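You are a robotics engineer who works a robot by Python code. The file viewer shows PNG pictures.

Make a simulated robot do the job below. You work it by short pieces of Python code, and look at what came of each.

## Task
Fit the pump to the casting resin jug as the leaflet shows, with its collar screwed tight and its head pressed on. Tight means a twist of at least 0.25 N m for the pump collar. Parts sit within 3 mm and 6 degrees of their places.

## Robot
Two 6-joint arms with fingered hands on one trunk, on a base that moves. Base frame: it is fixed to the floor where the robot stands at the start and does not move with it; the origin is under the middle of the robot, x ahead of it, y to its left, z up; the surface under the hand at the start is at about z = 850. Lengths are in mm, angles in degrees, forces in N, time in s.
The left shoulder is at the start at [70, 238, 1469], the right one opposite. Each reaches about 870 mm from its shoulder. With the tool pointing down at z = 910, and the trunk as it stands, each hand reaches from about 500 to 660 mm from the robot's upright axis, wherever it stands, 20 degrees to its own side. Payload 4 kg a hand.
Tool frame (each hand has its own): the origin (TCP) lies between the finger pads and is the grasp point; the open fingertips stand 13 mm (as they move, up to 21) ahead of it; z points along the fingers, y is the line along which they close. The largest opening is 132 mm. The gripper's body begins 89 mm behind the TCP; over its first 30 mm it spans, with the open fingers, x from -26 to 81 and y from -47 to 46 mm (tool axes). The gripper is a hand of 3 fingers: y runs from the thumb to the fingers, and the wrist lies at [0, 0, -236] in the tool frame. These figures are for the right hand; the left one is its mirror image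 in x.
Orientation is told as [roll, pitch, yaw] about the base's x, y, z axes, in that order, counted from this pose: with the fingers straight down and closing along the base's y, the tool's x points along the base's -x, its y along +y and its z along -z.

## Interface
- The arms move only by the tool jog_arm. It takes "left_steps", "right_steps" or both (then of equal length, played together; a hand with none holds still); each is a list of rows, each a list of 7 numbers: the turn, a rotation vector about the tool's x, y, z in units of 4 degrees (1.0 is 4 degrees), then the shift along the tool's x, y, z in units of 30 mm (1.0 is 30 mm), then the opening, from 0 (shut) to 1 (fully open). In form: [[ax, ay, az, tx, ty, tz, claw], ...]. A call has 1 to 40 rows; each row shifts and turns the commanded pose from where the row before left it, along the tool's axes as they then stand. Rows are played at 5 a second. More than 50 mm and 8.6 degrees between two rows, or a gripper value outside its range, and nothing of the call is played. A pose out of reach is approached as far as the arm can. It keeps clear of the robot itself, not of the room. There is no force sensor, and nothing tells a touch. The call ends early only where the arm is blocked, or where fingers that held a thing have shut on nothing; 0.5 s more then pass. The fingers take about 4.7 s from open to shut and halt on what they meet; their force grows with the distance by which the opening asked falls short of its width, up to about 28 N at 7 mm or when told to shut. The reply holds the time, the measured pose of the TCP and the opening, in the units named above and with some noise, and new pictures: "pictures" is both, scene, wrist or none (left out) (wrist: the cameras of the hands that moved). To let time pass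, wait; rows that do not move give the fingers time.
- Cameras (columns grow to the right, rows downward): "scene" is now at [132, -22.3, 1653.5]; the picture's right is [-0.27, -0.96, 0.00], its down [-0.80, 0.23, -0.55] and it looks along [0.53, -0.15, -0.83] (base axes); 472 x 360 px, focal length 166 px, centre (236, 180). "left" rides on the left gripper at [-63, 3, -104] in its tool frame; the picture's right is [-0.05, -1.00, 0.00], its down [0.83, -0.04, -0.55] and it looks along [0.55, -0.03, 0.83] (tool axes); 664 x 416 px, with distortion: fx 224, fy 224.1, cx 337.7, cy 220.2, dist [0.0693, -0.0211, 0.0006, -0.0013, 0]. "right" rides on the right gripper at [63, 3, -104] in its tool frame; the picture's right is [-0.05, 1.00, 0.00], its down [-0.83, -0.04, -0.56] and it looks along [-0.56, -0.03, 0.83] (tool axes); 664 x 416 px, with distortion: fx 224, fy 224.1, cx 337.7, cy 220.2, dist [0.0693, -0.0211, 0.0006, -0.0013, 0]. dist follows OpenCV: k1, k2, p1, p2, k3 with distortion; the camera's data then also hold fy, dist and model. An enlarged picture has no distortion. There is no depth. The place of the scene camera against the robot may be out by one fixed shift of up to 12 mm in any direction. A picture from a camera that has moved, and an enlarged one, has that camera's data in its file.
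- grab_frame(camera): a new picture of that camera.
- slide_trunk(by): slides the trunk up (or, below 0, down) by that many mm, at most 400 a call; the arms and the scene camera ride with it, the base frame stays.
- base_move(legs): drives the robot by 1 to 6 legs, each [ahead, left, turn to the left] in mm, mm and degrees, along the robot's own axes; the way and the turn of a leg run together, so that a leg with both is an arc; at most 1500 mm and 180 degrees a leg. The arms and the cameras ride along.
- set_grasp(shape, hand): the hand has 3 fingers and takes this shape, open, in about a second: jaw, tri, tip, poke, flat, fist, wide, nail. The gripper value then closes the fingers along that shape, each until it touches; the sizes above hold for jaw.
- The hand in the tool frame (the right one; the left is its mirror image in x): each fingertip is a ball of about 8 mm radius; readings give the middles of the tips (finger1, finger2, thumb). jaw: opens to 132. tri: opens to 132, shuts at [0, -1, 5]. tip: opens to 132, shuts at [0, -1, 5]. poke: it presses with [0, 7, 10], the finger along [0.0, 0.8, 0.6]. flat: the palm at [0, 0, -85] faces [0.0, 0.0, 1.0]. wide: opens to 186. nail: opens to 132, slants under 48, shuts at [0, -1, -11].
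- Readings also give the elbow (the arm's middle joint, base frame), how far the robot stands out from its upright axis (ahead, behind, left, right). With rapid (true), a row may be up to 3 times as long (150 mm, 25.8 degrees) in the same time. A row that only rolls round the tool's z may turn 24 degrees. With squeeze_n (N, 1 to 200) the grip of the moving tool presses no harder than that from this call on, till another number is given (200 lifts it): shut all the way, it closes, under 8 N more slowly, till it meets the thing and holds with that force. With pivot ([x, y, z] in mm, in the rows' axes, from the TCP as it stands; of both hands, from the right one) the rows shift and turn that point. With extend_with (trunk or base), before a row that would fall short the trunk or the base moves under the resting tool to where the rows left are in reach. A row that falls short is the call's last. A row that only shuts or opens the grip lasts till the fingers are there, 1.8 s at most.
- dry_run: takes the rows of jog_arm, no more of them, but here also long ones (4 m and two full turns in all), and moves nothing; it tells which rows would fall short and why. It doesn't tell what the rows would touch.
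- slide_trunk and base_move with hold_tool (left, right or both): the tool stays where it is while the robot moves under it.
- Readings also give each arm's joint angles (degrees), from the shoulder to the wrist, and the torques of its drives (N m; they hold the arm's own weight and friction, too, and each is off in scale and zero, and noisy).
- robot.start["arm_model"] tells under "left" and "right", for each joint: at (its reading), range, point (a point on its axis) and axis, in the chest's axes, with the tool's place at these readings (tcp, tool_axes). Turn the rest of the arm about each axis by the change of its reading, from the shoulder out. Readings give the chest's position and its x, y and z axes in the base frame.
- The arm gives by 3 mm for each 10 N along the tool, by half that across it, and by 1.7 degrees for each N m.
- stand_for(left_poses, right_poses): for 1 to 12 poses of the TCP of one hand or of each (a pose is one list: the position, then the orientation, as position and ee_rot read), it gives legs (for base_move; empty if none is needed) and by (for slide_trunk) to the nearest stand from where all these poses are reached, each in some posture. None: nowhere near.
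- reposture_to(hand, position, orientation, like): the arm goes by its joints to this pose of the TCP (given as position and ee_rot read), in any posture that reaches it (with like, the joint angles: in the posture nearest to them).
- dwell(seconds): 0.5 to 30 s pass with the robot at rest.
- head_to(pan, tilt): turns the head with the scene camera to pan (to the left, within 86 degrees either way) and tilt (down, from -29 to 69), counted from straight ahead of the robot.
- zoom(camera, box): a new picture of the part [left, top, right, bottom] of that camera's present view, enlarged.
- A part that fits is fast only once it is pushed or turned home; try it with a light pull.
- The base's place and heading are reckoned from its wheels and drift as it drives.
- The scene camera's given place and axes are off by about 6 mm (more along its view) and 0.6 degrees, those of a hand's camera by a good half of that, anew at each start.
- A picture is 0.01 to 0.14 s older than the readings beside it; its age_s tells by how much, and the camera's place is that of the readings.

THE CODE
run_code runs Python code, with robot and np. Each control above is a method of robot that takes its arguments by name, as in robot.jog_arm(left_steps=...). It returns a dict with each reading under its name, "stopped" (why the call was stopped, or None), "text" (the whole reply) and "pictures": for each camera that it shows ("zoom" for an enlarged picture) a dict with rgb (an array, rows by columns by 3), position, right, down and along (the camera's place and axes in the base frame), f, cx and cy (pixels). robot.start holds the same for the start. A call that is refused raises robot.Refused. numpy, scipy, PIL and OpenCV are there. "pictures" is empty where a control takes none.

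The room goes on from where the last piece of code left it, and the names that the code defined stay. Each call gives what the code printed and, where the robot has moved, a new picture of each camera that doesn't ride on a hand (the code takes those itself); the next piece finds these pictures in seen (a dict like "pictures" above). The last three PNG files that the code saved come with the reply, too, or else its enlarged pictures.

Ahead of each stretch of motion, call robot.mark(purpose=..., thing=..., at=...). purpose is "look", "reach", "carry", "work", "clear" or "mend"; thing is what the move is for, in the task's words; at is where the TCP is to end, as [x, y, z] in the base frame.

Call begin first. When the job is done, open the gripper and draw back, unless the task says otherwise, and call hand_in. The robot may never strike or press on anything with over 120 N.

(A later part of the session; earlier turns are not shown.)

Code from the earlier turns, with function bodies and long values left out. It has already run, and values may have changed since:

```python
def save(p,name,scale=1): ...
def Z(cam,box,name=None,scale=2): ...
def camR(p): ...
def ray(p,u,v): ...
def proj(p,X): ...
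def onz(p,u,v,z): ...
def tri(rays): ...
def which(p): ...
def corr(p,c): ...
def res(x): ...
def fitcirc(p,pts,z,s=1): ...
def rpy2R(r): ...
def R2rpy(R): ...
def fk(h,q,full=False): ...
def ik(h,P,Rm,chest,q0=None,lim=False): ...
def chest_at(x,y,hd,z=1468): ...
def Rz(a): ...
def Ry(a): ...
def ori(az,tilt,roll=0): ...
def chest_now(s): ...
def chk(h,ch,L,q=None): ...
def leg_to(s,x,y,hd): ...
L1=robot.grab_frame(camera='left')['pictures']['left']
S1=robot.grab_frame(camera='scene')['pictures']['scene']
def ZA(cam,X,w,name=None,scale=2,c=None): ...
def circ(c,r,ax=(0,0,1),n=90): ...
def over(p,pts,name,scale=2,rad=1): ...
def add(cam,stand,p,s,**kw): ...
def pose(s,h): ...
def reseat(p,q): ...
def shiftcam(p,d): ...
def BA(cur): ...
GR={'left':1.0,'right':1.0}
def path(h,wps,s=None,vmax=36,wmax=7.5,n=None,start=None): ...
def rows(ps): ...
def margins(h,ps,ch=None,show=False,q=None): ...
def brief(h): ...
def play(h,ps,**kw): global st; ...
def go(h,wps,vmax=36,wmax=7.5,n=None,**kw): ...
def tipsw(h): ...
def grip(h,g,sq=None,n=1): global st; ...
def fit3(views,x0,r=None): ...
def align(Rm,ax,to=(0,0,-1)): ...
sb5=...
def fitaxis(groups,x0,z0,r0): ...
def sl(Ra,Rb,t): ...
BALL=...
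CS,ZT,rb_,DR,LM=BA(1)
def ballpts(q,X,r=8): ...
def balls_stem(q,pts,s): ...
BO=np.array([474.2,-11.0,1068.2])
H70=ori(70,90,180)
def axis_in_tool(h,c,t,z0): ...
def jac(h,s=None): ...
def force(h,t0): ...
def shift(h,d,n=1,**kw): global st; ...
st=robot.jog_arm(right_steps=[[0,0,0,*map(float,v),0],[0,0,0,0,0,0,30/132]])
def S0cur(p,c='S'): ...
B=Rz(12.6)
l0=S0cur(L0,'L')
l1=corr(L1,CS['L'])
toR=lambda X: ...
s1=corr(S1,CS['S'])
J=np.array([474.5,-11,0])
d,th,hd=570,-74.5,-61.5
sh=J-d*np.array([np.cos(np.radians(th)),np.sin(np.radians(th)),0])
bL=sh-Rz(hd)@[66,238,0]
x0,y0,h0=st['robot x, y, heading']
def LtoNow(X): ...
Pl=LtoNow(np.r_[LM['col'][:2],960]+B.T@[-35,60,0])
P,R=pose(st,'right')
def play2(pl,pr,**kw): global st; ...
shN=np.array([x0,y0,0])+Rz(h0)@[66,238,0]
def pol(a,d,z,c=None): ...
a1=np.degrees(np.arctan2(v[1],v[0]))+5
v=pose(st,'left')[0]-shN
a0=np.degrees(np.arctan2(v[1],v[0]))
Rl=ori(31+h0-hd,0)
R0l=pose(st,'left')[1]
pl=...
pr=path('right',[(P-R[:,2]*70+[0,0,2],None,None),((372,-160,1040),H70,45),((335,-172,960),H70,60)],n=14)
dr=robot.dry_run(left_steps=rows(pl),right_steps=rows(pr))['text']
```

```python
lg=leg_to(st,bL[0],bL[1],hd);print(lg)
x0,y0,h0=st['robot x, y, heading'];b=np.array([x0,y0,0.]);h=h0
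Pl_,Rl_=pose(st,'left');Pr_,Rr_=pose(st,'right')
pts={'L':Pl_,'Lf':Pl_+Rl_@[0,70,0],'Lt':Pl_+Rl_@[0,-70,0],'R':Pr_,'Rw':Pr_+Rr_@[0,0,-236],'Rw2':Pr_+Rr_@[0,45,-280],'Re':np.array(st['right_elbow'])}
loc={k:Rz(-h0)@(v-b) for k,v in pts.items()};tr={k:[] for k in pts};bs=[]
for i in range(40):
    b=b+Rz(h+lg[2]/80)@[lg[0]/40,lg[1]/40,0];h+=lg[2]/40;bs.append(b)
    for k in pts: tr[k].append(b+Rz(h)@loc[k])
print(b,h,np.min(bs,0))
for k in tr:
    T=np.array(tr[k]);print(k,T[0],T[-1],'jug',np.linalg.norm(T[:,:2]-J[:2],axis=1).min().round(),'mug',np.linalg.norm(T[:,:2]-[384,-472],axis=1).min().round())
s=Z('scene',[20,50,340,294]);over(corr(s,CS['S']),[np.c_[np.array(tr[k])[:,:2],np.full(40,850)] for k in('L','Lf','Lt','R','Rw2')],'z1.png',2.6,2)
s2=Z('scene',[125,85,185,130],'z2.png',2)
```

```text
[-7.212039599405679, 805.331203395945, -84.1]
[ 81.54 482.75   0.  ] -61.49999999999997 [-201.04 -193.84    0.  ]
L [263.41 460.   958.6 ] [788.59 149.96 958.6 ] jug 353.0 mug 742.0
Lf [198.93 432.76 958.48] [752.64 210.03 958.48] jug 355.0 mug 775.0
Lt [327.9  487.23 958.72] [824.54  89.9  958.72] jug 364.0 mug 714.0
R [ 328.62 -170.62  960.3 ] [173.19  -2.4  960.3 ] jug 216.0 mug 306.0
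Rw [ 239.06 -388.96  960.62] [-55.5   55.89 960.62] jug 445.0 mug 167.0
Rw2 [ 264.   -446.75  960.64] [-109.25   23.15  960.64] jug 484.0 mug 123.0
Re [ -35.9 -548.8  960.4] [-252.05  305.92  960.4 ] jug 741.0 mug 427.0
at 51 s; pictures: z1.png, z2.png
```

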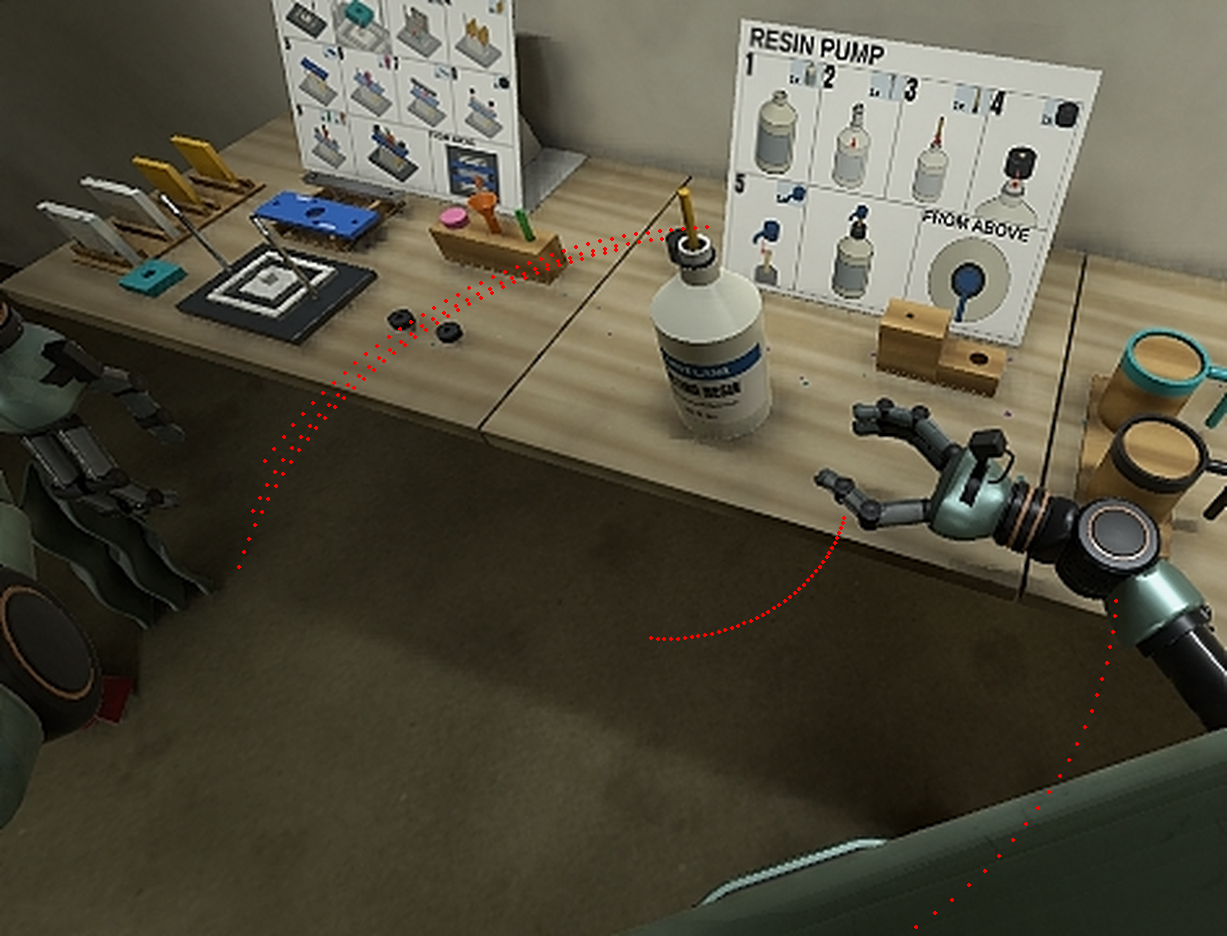

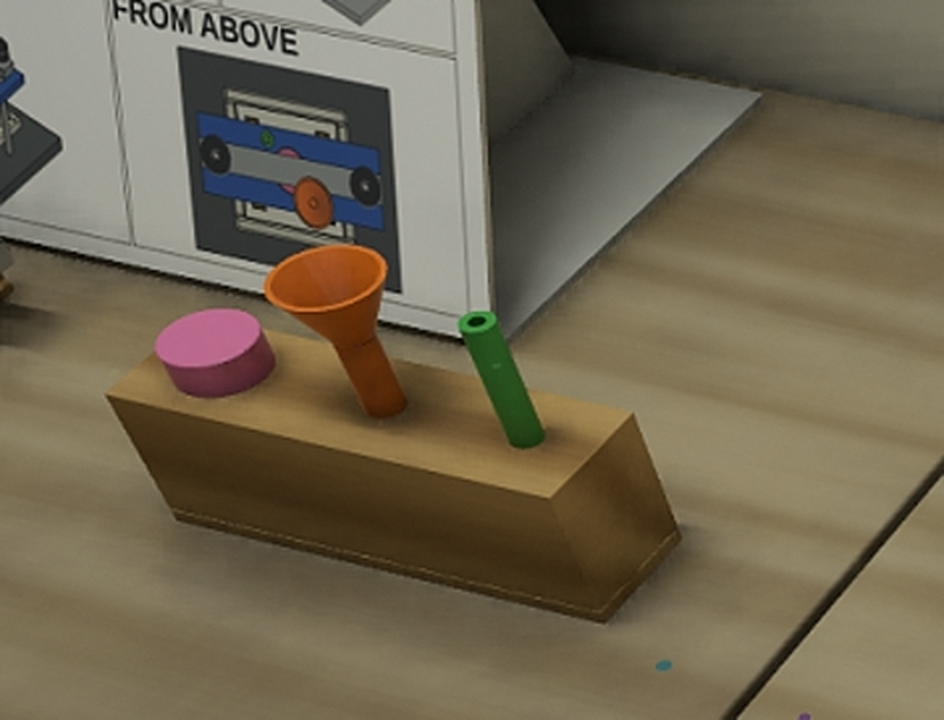

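```python
q2=corr(s2,CS['S']);q=corr(s,CS['S'])
gt,e=tri([ray(q2,478/2,321/2),ray(l0,296/1.6,31/1.6)]);print('green top',gt,e)
ft=tri([ray(q2,326/2,277/2),ray(corr(sb5,CS['S']),8/2.4,349/2.4)]);print('funnel',ft)
rb0=onz(q,315/2.6,298/2.6,860);print('rod',rb0,tri([ray(q,257/2.6,223/2.6),(rb0,np.array([0,0,1.]))]))
def sweep(legs):
    b=np.array([x0,y0,0.]);h=h0;tr={k:[] for k in pts};bs=[]
    for lg in legs:
        for i in range(20):
            b=b+Rz(h+lg[2]/40)@[lg[0]/20,lg[1]/20,0];h+=lg[2]/20;bs.append(b)
            for k in pts: tr[k].append(b+Rz(h)@loc[k])
    return {k:np.array(v) for k,v in tr.items()},np.array(bs),h
for mid in ((-150,170,-30),(-140,200,-36),(-150,220,-38)):
    l1_=leg_to(st,*mid);l2_=leg_to({'robot x, y, heading':mid},bL[0],bL[1],hd);tr,bs,h=sweep([l1_,l2_])
    print(mid,np.round(l1_),np.round(l2_),bs.min(0),bs[-1],{k:(np.linalg.norm(tr[k][:,:2]-gt[:2],axis=1).min().round(),np.linalg.norm(tr[k][:,:2]-J[:2],axis=1).min().round()) for k in('L','Lf','Lt','R')})
```

```text
green top [692.79 297.95 943.18] [1.28, 1.28]
funnel (array([707.33, 350.9 , 945.51]), [1.22, 1.22])
rod [588.71 576.11 860.  ] (array([589.67, 575.33, 969.65]), [1.24, 1.24])
(-150, 170, -30) [-18. 396. -53.] [-63. 389. -32.] [-198.18 -194.39    0.  ] [ 81.53 482.75   0.  ] {'L': (np.float64(63.0), np.float64(307.0)), 'Lf': (np.float64(44.0), np.float64(312.0)), 'Lt': (np.float64(45.0), np.float64(318.0)), 'R': (np.float64(598.0), np.float64(220.0))}
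(-140, 200, -36) [-33. 430. -59.] [-67. 356. -26.] [-202.76 -193.03    0.  ] [ 81.53 482.76   0.  ] {'L': (np.float64(93.0), np.float64(272.0)), 'Lf': (np.float64(65.0), np.float64(276.0)), 'Lt': (np.float64(56.0), np.float64(286.0)), 'R': (np.float64(599.0), np.float64(222.0))}
(-150, 220, -38) [-53. 450. -61.] [-51. 349. -24.] [-212.06 -192.46    0.  ] [ 81.53 482.76   0.  ] {'L': (np.float64(103.0), np.float64(260.0)), 'Lf': (np.float64(69.0), np.float64(268.0)), 'Lt': (np.float64(67.0), np.float64(271.0)), 'R': (np.float64(600.0), np.float64(223.0))}
at 51 s; pictures: none, as the robot has not moved
```

```python
mid=(-140,200,-36)
robot.mark(purpose='reach',thing='pump collar',at=[756,107,870])
st=robot.base_move(legs=[leg_to(st,*mid),leg_to({'robot x, y, heading':mid},bL[0],bL[1],hd)]);print(st['text'])
s2a=ZA('scene',[620,30,900],130);l2a=Z('left',[150,0,560,256]);r2a=Z('right',[150,40,560,296])
Pl=list(LM.values())
over(corr(s2a,CS['S']),Pl,'z1.png',2.6,2);over(corr(l2a,CS['L']),Pl,'z2.png',1.8,2);over(corr(r2a,CS['R']),Pl,'z3.png',1.8,2)
```

```text
time_s: 56.1
left_position: [784.4, 138.1, 958.4]
left_ee_rot: [-0.1, 0.1, 30.4]
left_finger_gap: 63.6
left_shape: jaw
left_fingertips: [[-12.1, 39.7, 5.5], [12.1, 39.9, 3.9], [0.1, -41.0, 4.5]]
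left_joint angles: [59.5, 23.9, 0.0, 47.9, 12.7, -108.9, 165.7]
left_joint torques: [16.89, 4.32, -3.15, 5.84, 0.2, -0.01, 0.1]
left_elbow: [561.9, 354.4, 1118.2]
right_position: [167.1, -6.7, 959.1]
right_ee_rot: [-28.8, 89.9, 136.3]
right_finger_gap: 59.0
right_shape: tip
right_fingertips: [[11.5, 38.6, 5.6], [-12.5, 38.2, 5.9], [-0.2, -38.2, 3.7]]
right_joint angles: [-20.6, 25.5, 0.0, 117.9, 107.1, -35.6, 8.3]
right_joint torques: [3.5, 5.15, 0.07, 5.95, 0.56, 0.19, -0.01]
right_elbow: [-253.7, 305.9, 963.4]
trunk travel left (down, up): [-690.0, 250.0]
robot x, y, heading: [78.1, 481.7, -61.7]
stands out: [708.0, 265.0, 550.0, 443.0]
chest position: [78.3, 477.5, 1244.2]
chest axes: [[0.4707, -0.8823, -0.0022], [0.8823, 0.4707, -0.0008], [0.0017, -0.0016, 1.0]]
head pan, tilt: [-15.7, 56.4]
at 56 s; pictures: scene, z1.png, z2.png, z3.png
```

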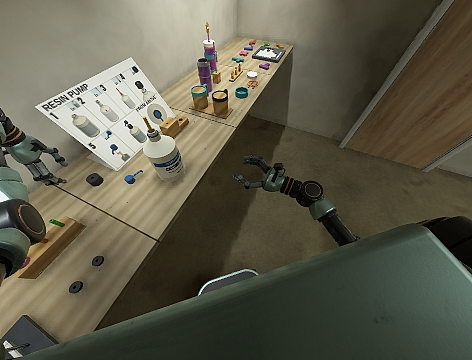

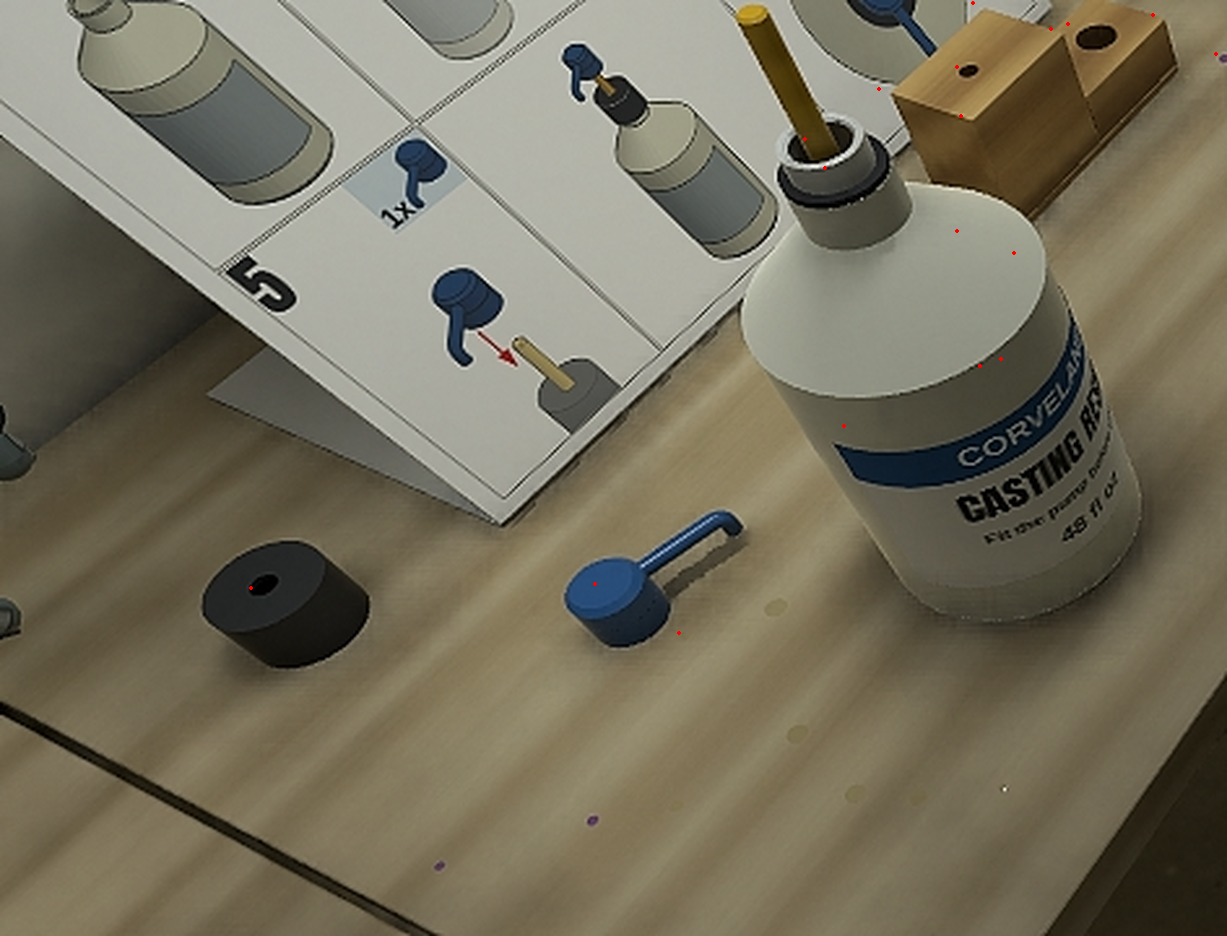

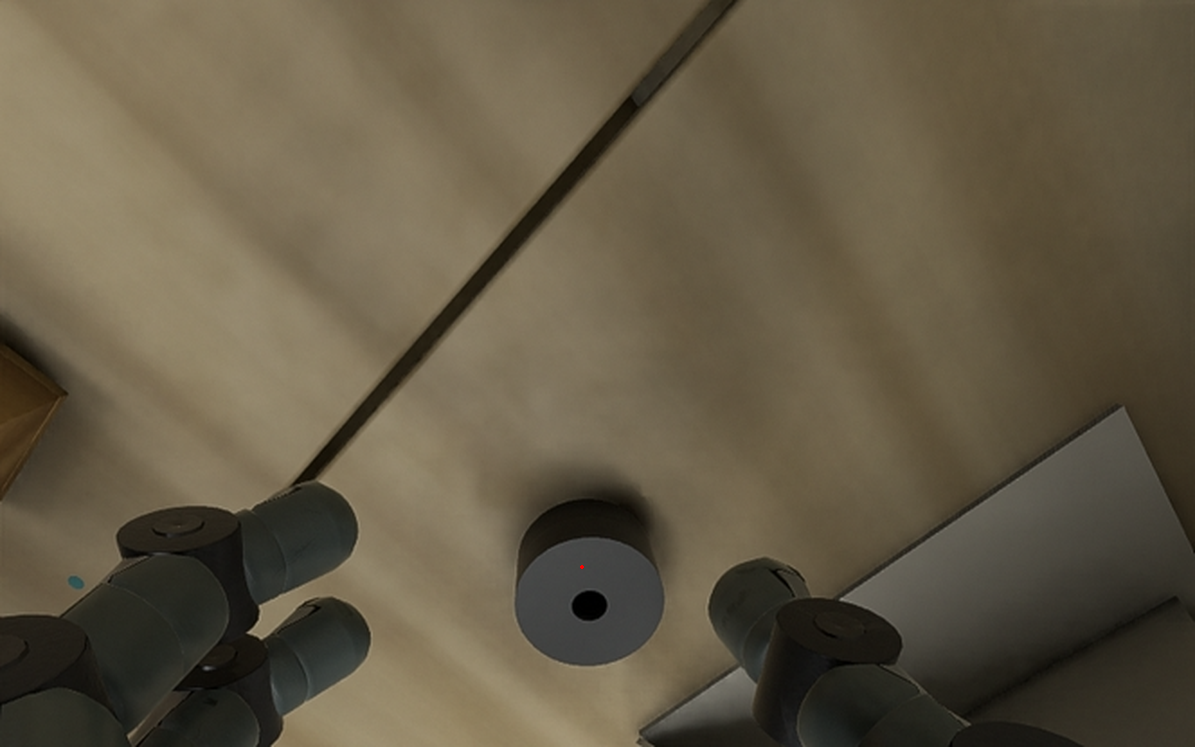

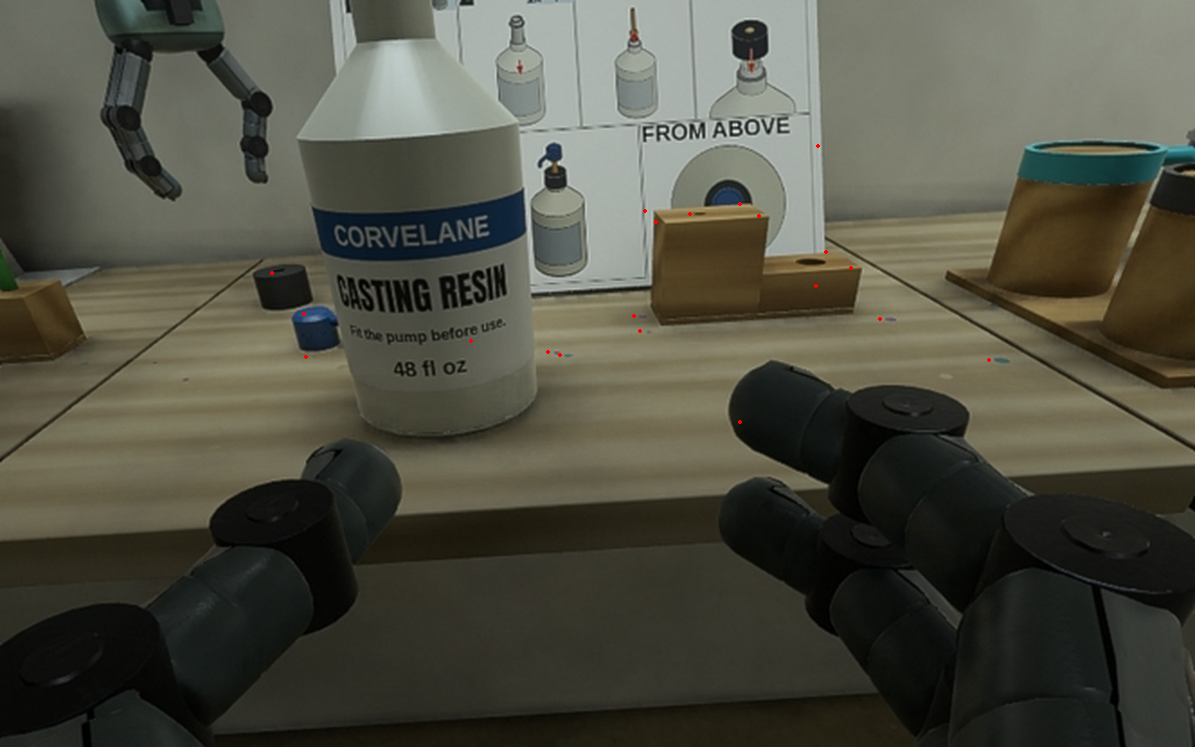

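```python
def mount(h):
    t=np.radians(33.7);Mr=Rz(3)@np.array([[0,1,0],[-np.cos(t),0,-np.sin(t)],[-np.sin(t),0,np.cos(t)]]).T;m=np.array([62.9,3.3,-104])
    if h=='left': Mr=np.diag([-1,1,1.])@Mr@np.diag([-1,1,1.]);m=m*[-1,1,1]
    return m,Mr
def toolpose(p,h):
    m,M=mount(h);R=camR(p)@M.T;return np.array(p['position'])-R@m,R
print(mount('left')[1].T);P,R=toolpose(l2a,'left');print(P,R2rpy(R))
tw=[P+R@np.array(t) for t in st['left_fingertips']]
BALL+=[('L',l2a,tw[0],np.array([(315,481),(337,490),(352,508),(358,531),(352,553)])/1.8),('L',l2a,tw[1],np.array([(331,597),(352,604),(366,620),(371,640),(364,660)])/1.8),('L',l2a,tw[2],np.array([(762,558),(734,567),(715,584),(708,608),(715,633)])/1.8)]
add('S',2,s2a,2.6,col=(263.5,585),head=(604,585.5),tube=(968.5,71),FL=(972,121),BL=(893,93),BR=(987,8),FR=(1061,33),bore=(821,141),lowFR=(1164,18))
add('L',2,l2a,1.8,col=(589.5,605))
add('R',2,r2a,1.8,col=(279,270),tube=(699,213.5),FR=(769,215),lowFR=(862,267),purpR=(890,319),tealR=(1001,360),t2=(567,355),purp=(642,316.5))
CS,ZT,rb_,DR,LM=BA(2)
print(CS,ZT,rb_,DR)
for k in('neck','bore','col','head'):print(k,LM[k])
ql=corr(l2a,CS['L']);print('collar',fitcirc(ql,[(515,603),(664,601),(590,537),(590,666)],LM['col'][2],1.8),onz(ql,589.5/1.8,605/1.8,LM['col'][2]),fitcirc(ql,[(590,498),(545,512),(630,511),(524,535),(648,532)],ZT,1.8))
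print('plate edge',B@onz(ql,640/1.8,735/1.8,852),B@onz(ql,1122/1.8,405/1.8,852),'collar',B@LM['col'])
rj=ZA('right',[470,-18,940],170,'z1.png',1.8)
```

```text
[[-0.05 -1.    0.  ]
 [ 0.83 -0.04 -0.55]
 [ 0.55 -0.03  0.83]]
[782.41 139.89 959.16] [-0.13  0.22 30.42]
rms 0.8121943634007514 4.1151559469794945 [ 0.73 -1.25 -0.84 -0.37  0.37  0.99  0.5   0.83  0.82  0.76  0.29  0.27 -0.27  0.14  0.6   1.15]
{'S': array([ 4.85,  2.32, -0.53,  0.42,  0.54,  0.62]), 'L': array([ 1.99,  0.07,  0.73, -0.21,  0.16,  0.23]), 'R': array([-2.48, -0.79,  1.14, -0.56,  0.03,  0.05])} 850.2446101860899 8.045894730617446 {2: array([0., 0., 0.]), 0: array([-7.74, -6.13, -0.66]), 1: array([-6.48, -2.68, -0.41])}
neck [ 467.42  -13.28 1057.42]
bore [ 469.    -13.47 1068.71]
col [750.99  99.9  879.37]
head [613.56  68.93 874.95]
collar [750.62  99.82  23.6 ] [750.81  99.91 879.37] [750.84  99.43  23.93]
plate edge [673.57 186.33 852.  ] [865.24 187.13 852.  ] collar [711.11 261.31 879.37]
at 56 s; pictures: z1.png
```

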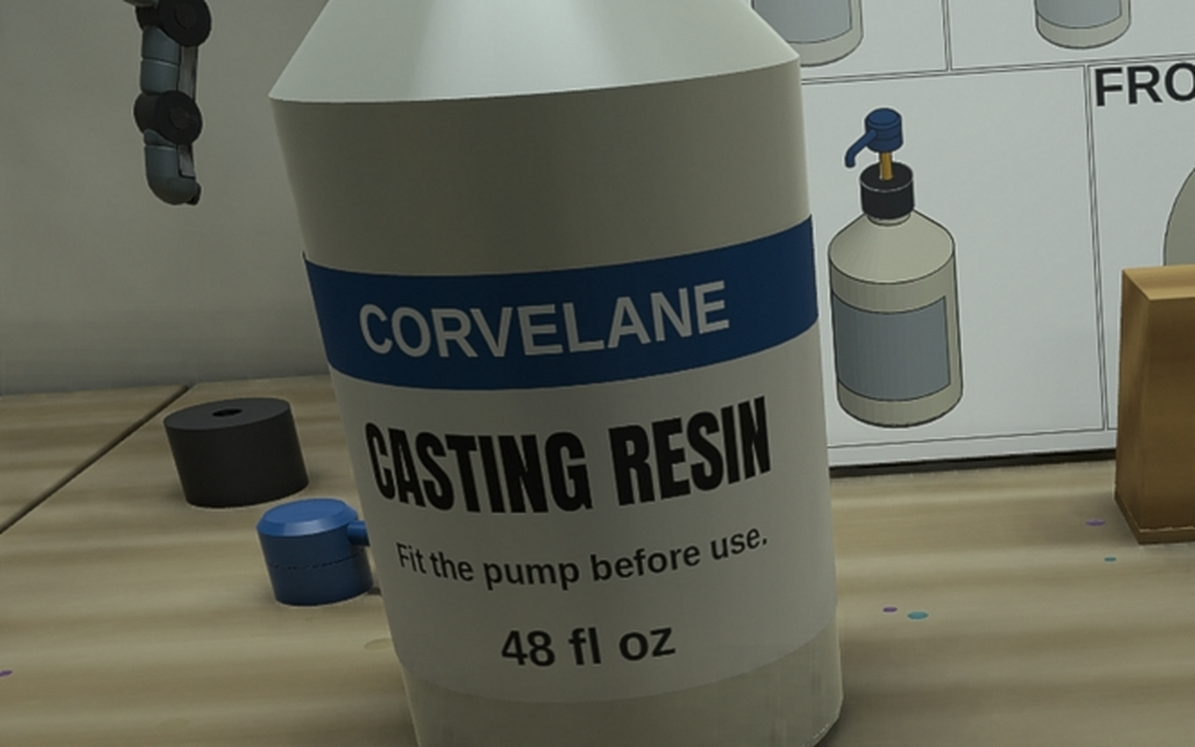

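```python
def cur(h): return toolpose(robot.grab_frame(camera=h)['pictures'][h],h)
for i in range(3): P,R=cur('left');print(P,R2rpy(R))
def cylaz(q,u,v,c,r=56):
    o,d=ray(q,u,v);a=d[:2]@d[:2];w=o[:2]-c[:2];b=2*d[:2]@w;t=(-b-np.sqrt(b*b-4*a*(w@w-r*r)))/2/a;X=o+t*d
    return np.degrees(np.arctan2(X[1]-c[1],X[0]-c[0]))%360
qr=corr(rj,CS['R']);jc=fitaxis([(0,qr,[(275,120),(340,420),(408,700),(802,70),(822,400),(840,680)],1.8),(0,corr(s2a,CS['S']),[(770,375),(880,555),(1055,275),(1130,450)],2.6)],[468,-13],930,[56]);print(jc)
print([ (cylaz(qr,a[0]/1.8,a[1]/1.8,jc[0])+cylaz(qr,b[0]/1.8,b[1]/1.8,jc[0]))/2 for a,b in (((359,325),(728,305)),((367,455),(769,435)),((500,652),(676,645)))])
Dc=ori(27,0);Pg=np.array([750.8,99.9,872])-Dc@[0,0.7,0]
ps=path('left',[(Pg+[3,4,36],Dc,62),(Pg,Dc,58)],vmax=20,start=(P,R))
dr=robot.dry_run(left_steps=rows(ps))['text'];print(dr,margins('left',ps))
if dr.startswith('every'):
    play('left',ps)
    lc=ZA('left',[750.8,99.9,870],260);over(corr(lc,CS['L']),[circ([750.8,99.9,879.4],23.6)],'z1.png',1.6);sc2=ZA('scene',[750.8,99.9,900],70,'z2.png',2.2)
```

```text
[782.41 139.89 959.16] [-0.13  0.22 30.42]
[782.41 139.89 959.16] [-0.13  0.22 30.42]
[782.41 139.89 959.16] [-0.13  0.22 30.42]
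(array([470.7, -15.6]), array([ 0.18, -0.35]), array([56.37]), np.float64(1.469798257104273))
[np.float64(166.65830098525493), np.float64(166.06085255016217), np.float64(166.89329967496647)]
every row is in reach
left fingertips at the last pose, as now bent (base frame): [[744.0, 138.0, 867.0], [723.0, 128.0, 867.0], [770.0, 61.0, 868.0]] [6.6, 6.5, 6.3, 6.4, 6.9, 7.2, 7.2, 7.4]
None t 57.9 left [752.8, 96.7, 870.7] [0.3, 0.1, 27.0] gap 57.3 
 tips [[-12.6, 37.0, 4.8], [11.8, 37.5, 4.7], [0.6, -38.3, 3.9]] 
 q [59.1, 17.3, 0.0, 34.6, 8.7, -94.9, 164.9] tq [18.38, 3.06, -3.3, 5.7, 0.08, 0.09, 0.06] chest [77.8, 477.2, 1244.3]
at 58 s; pictures: scene, z1.png, z2.png
```

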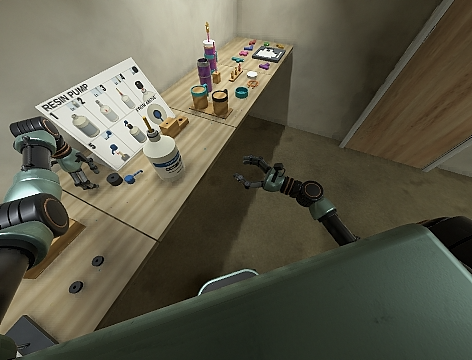

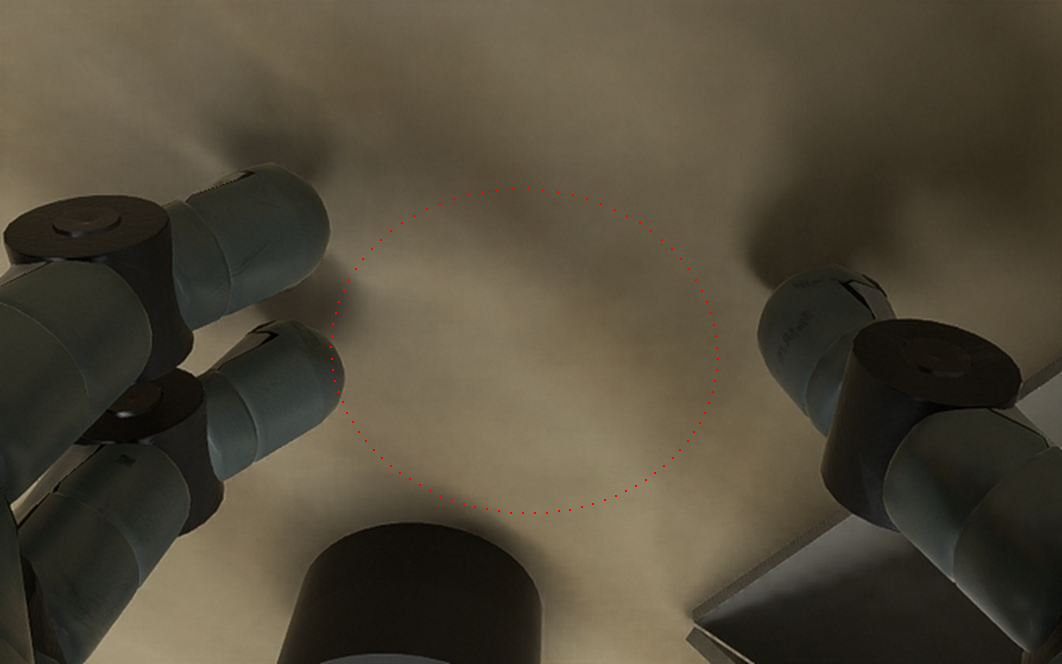

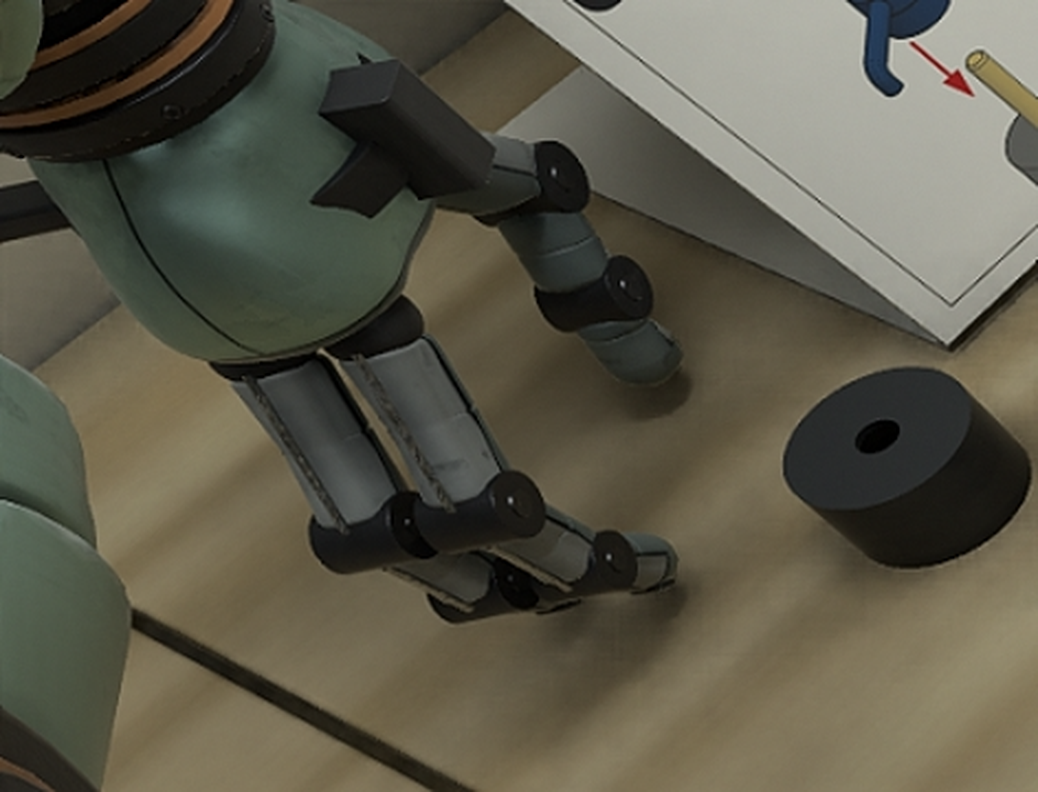

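```python
for p in ps: print(p[0].round(1),R2rpy(p[1]).round(1),round(p[2],1))
print(st['text'])
s3=ZA('scene',[660,80,880],90);q=corr(s3,CS['S']);over(q,[LM['col'],LM['head']],'z1.png',2.4,2)
l3=robot.grab_frame(camera='left')['pictures']['left'];save(l3,'l.png',1.6)
r3=ZA('right',[680,85,890],110,'z3.png',1.6)
```

```text
[782.4 139.9 959.2] [-0.1  0.2 30.4] 64.0
[777.9 134.1 954.7] [-0.1  0.2 30. ] 63.8
[769.9 123.7 945.1] [-0.1  0.2 29.3] 63.4
[761.6 113.  931.5] [-0.1  0.1 28.4] 62.8
[755.6 105.2 915.2] [-0.   0.  27.4] 62.2
[752.6 101.3 896.7] [ 0.  0. 27.] 60.6
[751.3  99.5 880.6] [ 0.  0. 27.] 58.9
[751.1  99.3 872. ] [ 0.  0. 27.] 58.0
time_s: 57.9
left_position: [752.8, 96.7, 870.7]
left_ee_rot: [0.3, 0.1, 27.0]
left_finger_gap: 57.3
left_shape: jaw
left_fingertips: [[-12.6, 37.0, 4.8], [11.8, 37.5, 4.7], [0.6, -38.3, 3.9]]
left_joint angles: [59.1, 17.3, 0.0, 34.6, 8.7, -94.9, 164.9]
left_joint torques: [18.38, 3.06, -3.3, 5.7, 0.08, 0.09, 0.06]
left_elbow: [532.6, 331.1, 1113.8]
right_position: [166.6, -6.9, 958.8]
right_ee_rot: [-38.8, 89.9, 126.2]
right_finger_gap: 59.0
right_shape: tip
right_fingertips: [[11.5, 38.6, 5.6], [-12.5, 38.2, 5.9], [-0.2, -38.2, 3.7]]
right_joint angles: [-20.6, 25.5, 0.0, 117.9, 107.1, -35.6, 8.3]
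right_joint torques: [4.01, 4.96, 0.14, 5.64, 0.55, 0.12, 0.0]
right_elbow: [-253.7, 305.9, 963.4]
left joints allow a turn about the tool's z of: [330.0, 0.0]
trunk travel left (down, up): [-690.0, 250.0]
robot x, y, heading: [78.2, 481.8, -61.7]
stands out: [728.0, 265.0, 502.0, 444.0]
chest position: [77.8, 477.2, 1244.3]
chest axes: [[0.4706, -0.8823, -0.0024], [0.8823, 0.4706, -0.0002], [0.0013, -0.002, 1.0]]
head pan, tilt: [-15.7, 56.4]
at 58 s; pictures: z1.png, l.png, z3.png
```

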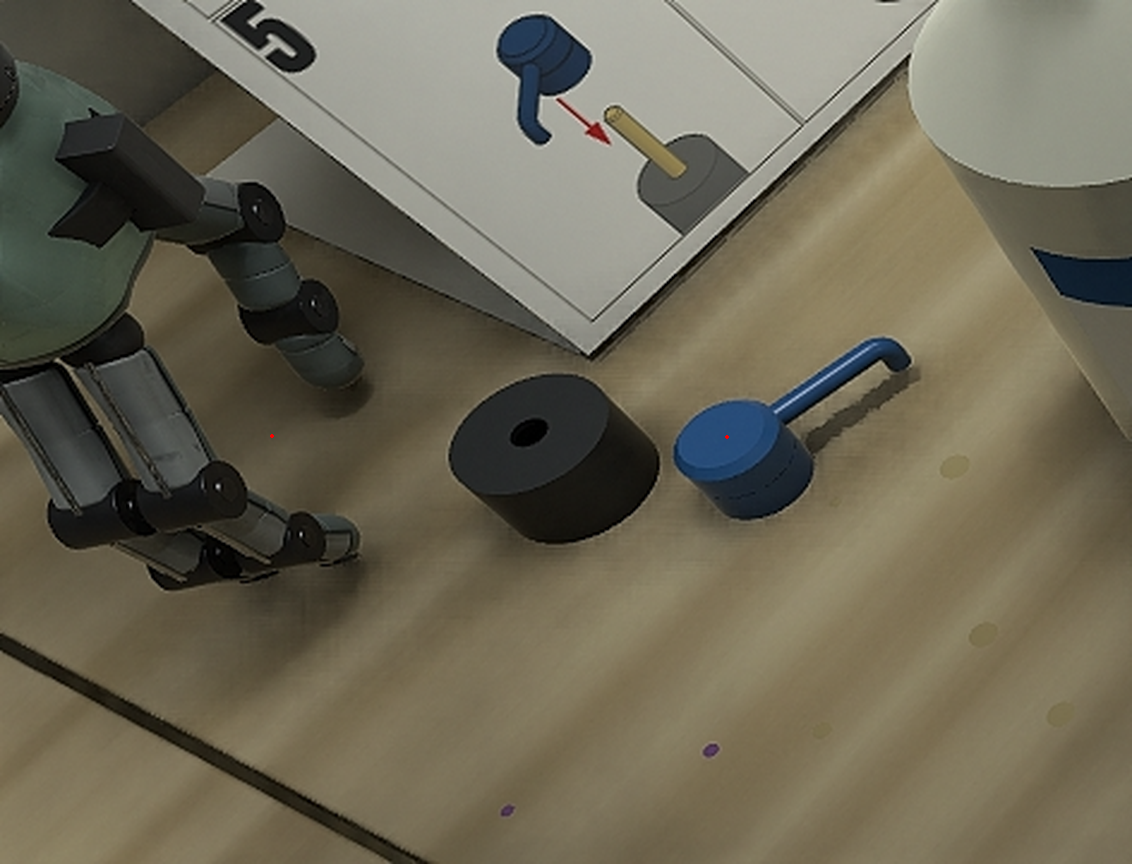

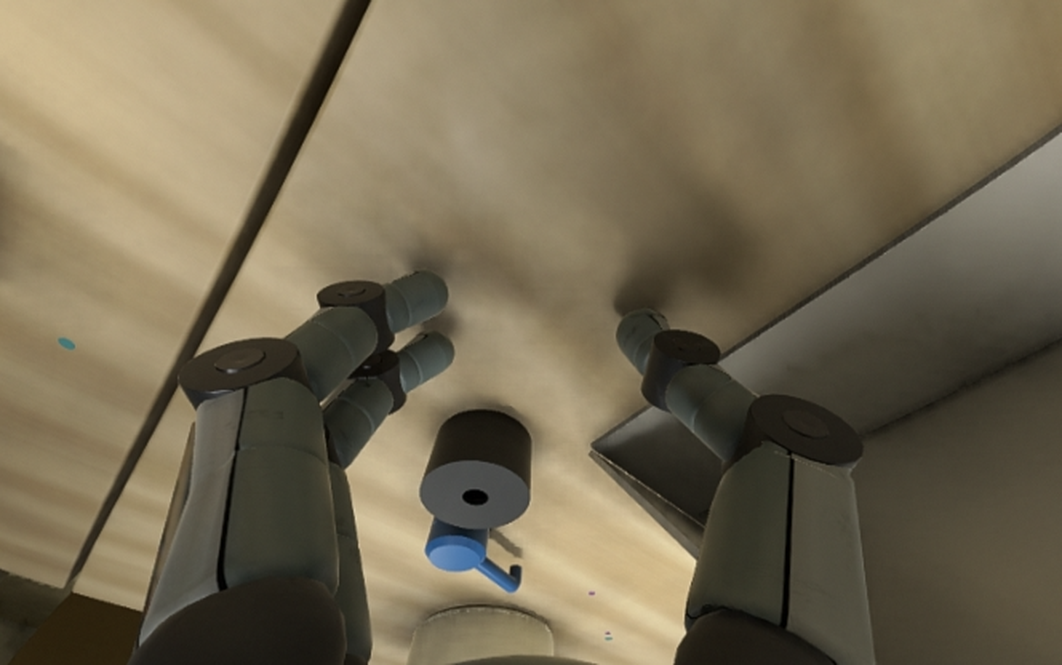

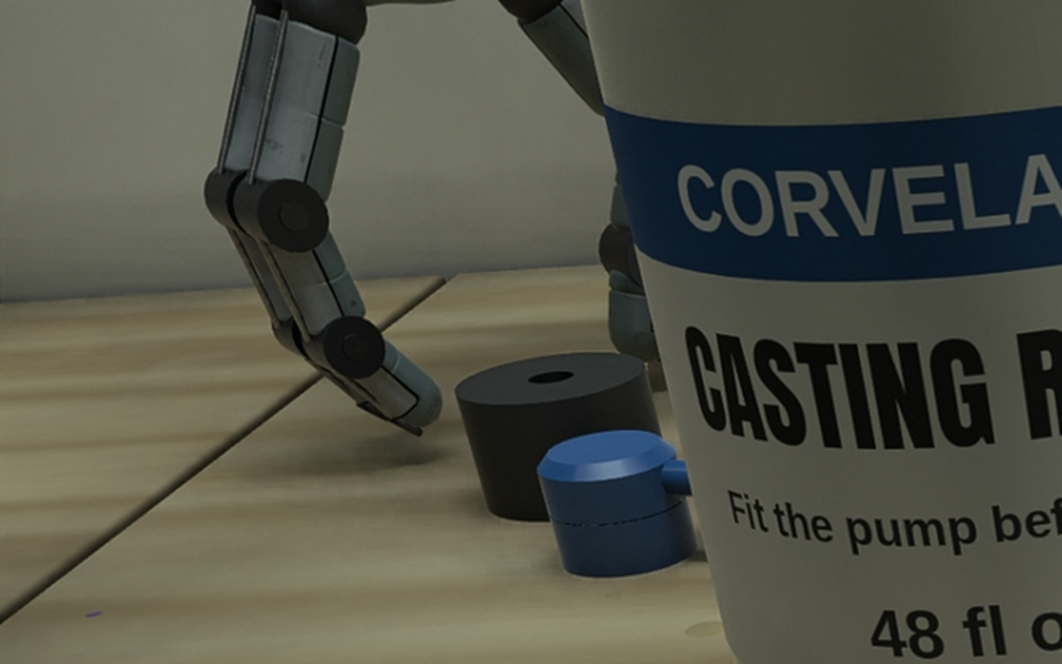

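```python
CO,e=tri([ray(corr(s3,CS['S']),529/2.4,432/2.4),ray(corr(l3,CS['L']),475/1.6,497/1.6),ray(corr(r3,CS['R']),551/1.6,377/1.6)]);print(CO,e,B@CO)
robot.mark(purpose='mend',thing='pump collar',at=[float(CO[0]),float(CO[1]),872])
P,R=cur('left');Dc=ori(0,0)
ps=path('left',[(P+[-12,6,38],sl(R,Dc,.25),68),(np.r_[CO[:2],914],Dc,74)],vmax=18,start=(P,R))
dr=robot.dry_run(left_steps=rows(ps))['text'];print(dr,margins('left',ps))
def leafdist(X):
    u,v,z=B@X;n=(u-674)*np.cos(np.radians(30))-(z-852)*np.sin(np.radians(30));return np.hypot(max(0,v-187),n)
print([round(min(leafdist(p+r@[0,-(g/2+9),4])-8,leafdist(p+r@[0,-(g*.25+42),-42])-13,leafdist(p+r@[0,-(g*.4+24),-15])-12)) for p,r,g in ps])
```

```text
[673.09  81.56 879.12] [0.36, 0.49, 0.77] [639.09 226.43 879.12]
every row is in reach
left fingertips at the last pose, as now bent (base frame): [[685.0, 118.0, 910.0], [661.0, 118.0, 910.0], [672.0, 43.0, 911.0]] [7.6, 8.3, 9.7, 11.8, 9.0, 7.0, 5.6, 4.6, 4.2]
[32, 29, 22, 14, 11, 15, 25, 36, 43]
at 58 s; pictures: scene
```

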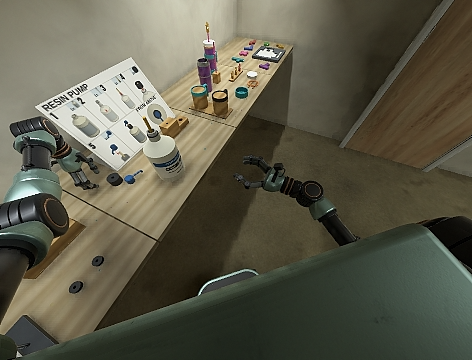

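```python
ps=path('left',[(P+[-8,20,32],sl(R,Dc,.2),62),((700,110,916),sl(R,Dc,.65),68),(np.r_[CO[:2],914],Dc,74)],vmax=18,start=(P,R))
cl=[round(min(leafdist(p+r@[0,-(g/2+9),4])-8,leafdist(p+r@[0,-(g*.25+42),-42])-13,leafdist(p+r@[0,-(g*.4+24),-15])-12)) for p,r,g in ps]
dr=robot.dry_run(left_steps=rows(ps))['text'];print(dr,cl)
if dr.startswith('every') and min(cl)>22:
    play('left',ps)
    lc=ZA('left',CO+[0,0,10],240);over(corr(lc,CS['L']),[circ(CO,23.6),circ(CO,5.6,n=20)],'z1.png',1.6);sc2=ZA('scene',CO+[0,0,20],70,'z2.png',2.2);print(cur('left')[0])
```

```text
every row is in reach
left fingertips at the last pose, as now bent (base frame): [[684.0, 118.0, 910.0], [660.0, 118.0, 910.0], [672.0, 43.0, 911.0]] [32, 32, 31, 30, 25, 28, 32, 37, 40, 43]
None t 60.1 left [672.8, 80.4, 915.4] [-0.1, -0.1, -0.2] gap 72.8 
 tips [[-12.0, 45.3, 4.8], [11.5, 43.9, 5.0], [0.3, -45.9, 4.1]] 
 q [49.1, 11.6, 0.0, 62.6, 8.1, -111.8, 146.0] tq [16.95, 3.18, -3.11, 6.07, 0.22, 0.15, 0.04] chest [78.5, 477.2, 1244.3]
[672.11  81.77 913.68]
at 60 s; pictures: scene, z1.png, z2.png
```

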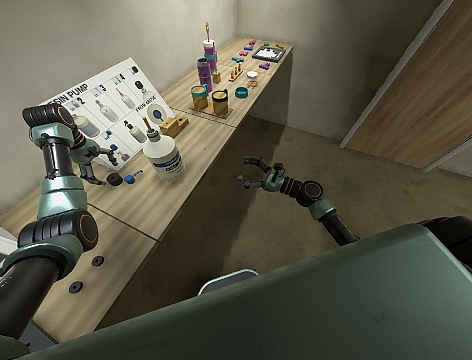

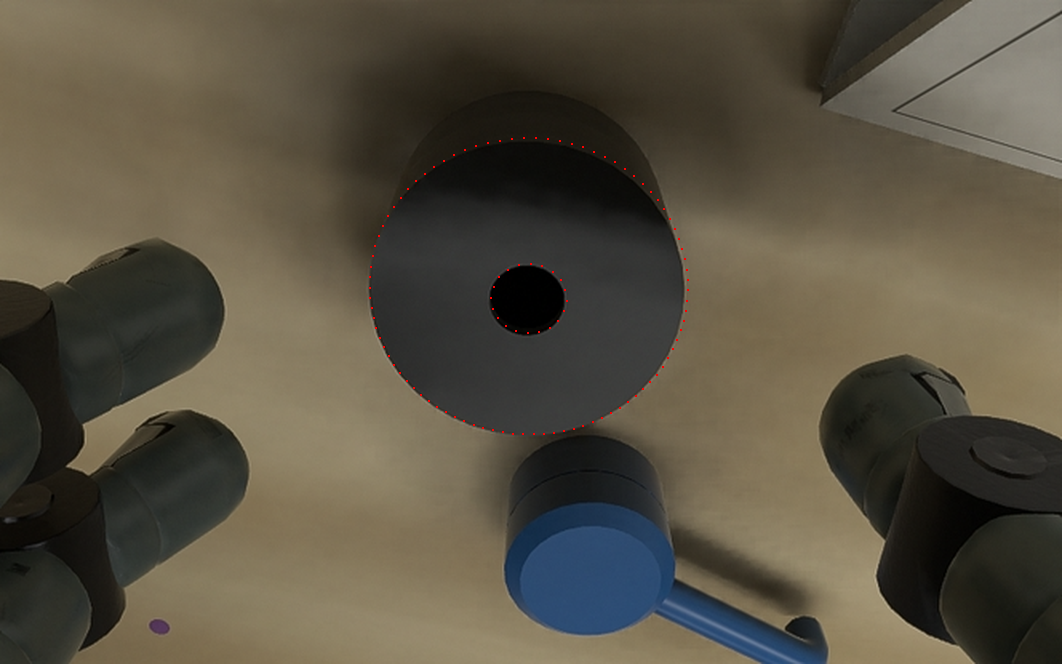

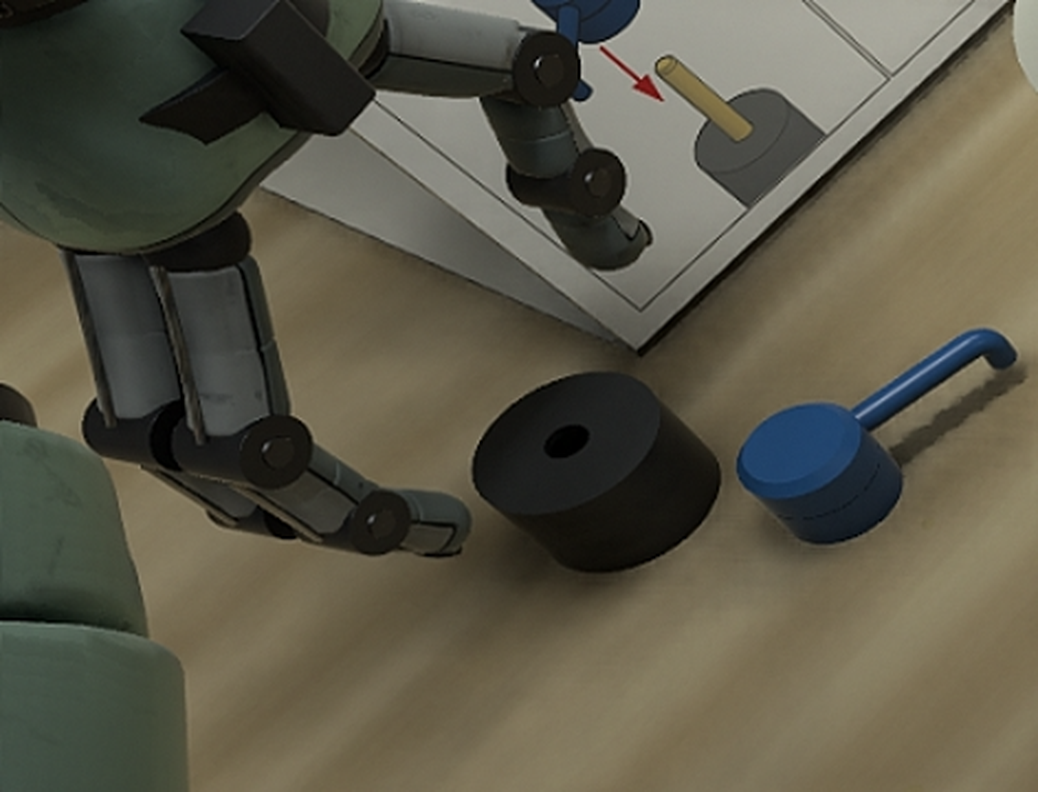

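```python
def avg(h):
    P,R=cur(h);P2,R2=pose(st,h);return (P+P2)/2,sl(R,R2,.5)
hd_pic=lc
P,R=avg('left');Pg=np.r_[CO[:2],872]-Dc@[0,0.6,0]
play('left',path('left',[(Pg+[0,0,25],Dc,74),(Pg,Dc,68)],vmax=10,start=(P,R)))
lc=ZA('left',CO+[0,0,-5],260);over(corr(lc,CS['L']),[circ(CO,23.6),circ(CO,5.6,n=20)],'z1.png',1.6);print(cur('left')[0],Pg)
```

```text
None t 61.6 left [671.6, 82.5, 872.1] [-0.1, -0.1, -0.1] gap 66.9 
 tips [[-11.4, 42.3, 4.7], [11.6, 42.4, 5.4], [-0.3, -42.4, 3.4]] 
 q [46.5, 11.4, 0.0, 59.5, 8.1, -106.0, 145.8] tq [17.16, 2.32, -3.33, 5.52, 0.05, 0.13, 0.11] chest [78.6, 477.4, 1244.3]
[672.31  83.03 872.16] [673.09  80.96 872.  ]
at 62 s; pictures: scene, z1.png
```

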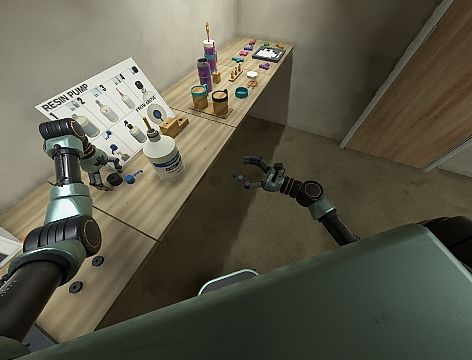

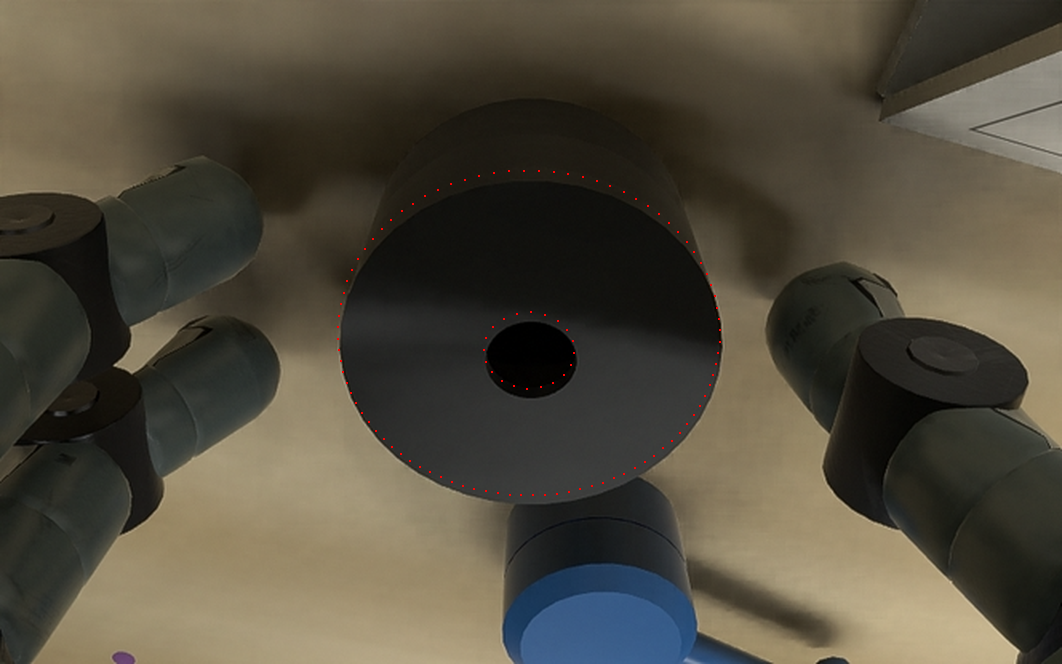

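```python
def intool(p,h):
    m,M=mount(h);q=dict(p);q['position']=m;q['right'],q['down'],q['along']=M.T;return corr(q,CS[h[0].upper()])
c=onz(intool(lc,'left'),531.5/1.6,360/1.6,-7.1);print(c)
d=(c[:2]-[0,0.7])/30
st=robot.jog_arm(left_steps=[[0,0,0,float(d[0]),float(d[1]),0,60/132],[0,0,0,0,0,0,50/132],[0,0,0,0,0,0,30/132]],squeeze_n=22);GR['left']=30/132;brief('left')
LB=[210,90,470,253];LB=[205,130,475,299]
lc=Z('left',LB,'z1.png',1.6);sc2=ZA('scene',CO+[0,0,0],44,'z2.png',2.2)
```

```text
[ 0.27 -1.77 -7.1 ]
None t 63.7 left [672.4, 79.6, 872.5] [-0.1, -0.1, -0.1] gap 39.1 
 tips [[-11.5, 28.6, 4.4], [11.9, 27.0, 5.4], [0.2, -27.1, 2.4]] 
 q [46.9, 11.1, 0.0, 58.7, 7.8, -105.7, 145.8] tq [16.55, 2.66, -3.24, 5.85, 0.15, 0.03, 0.1] chest [78.5, 477.3, 1244.3]
at 64 s; pictures: scene, z1.png, z2.png
```

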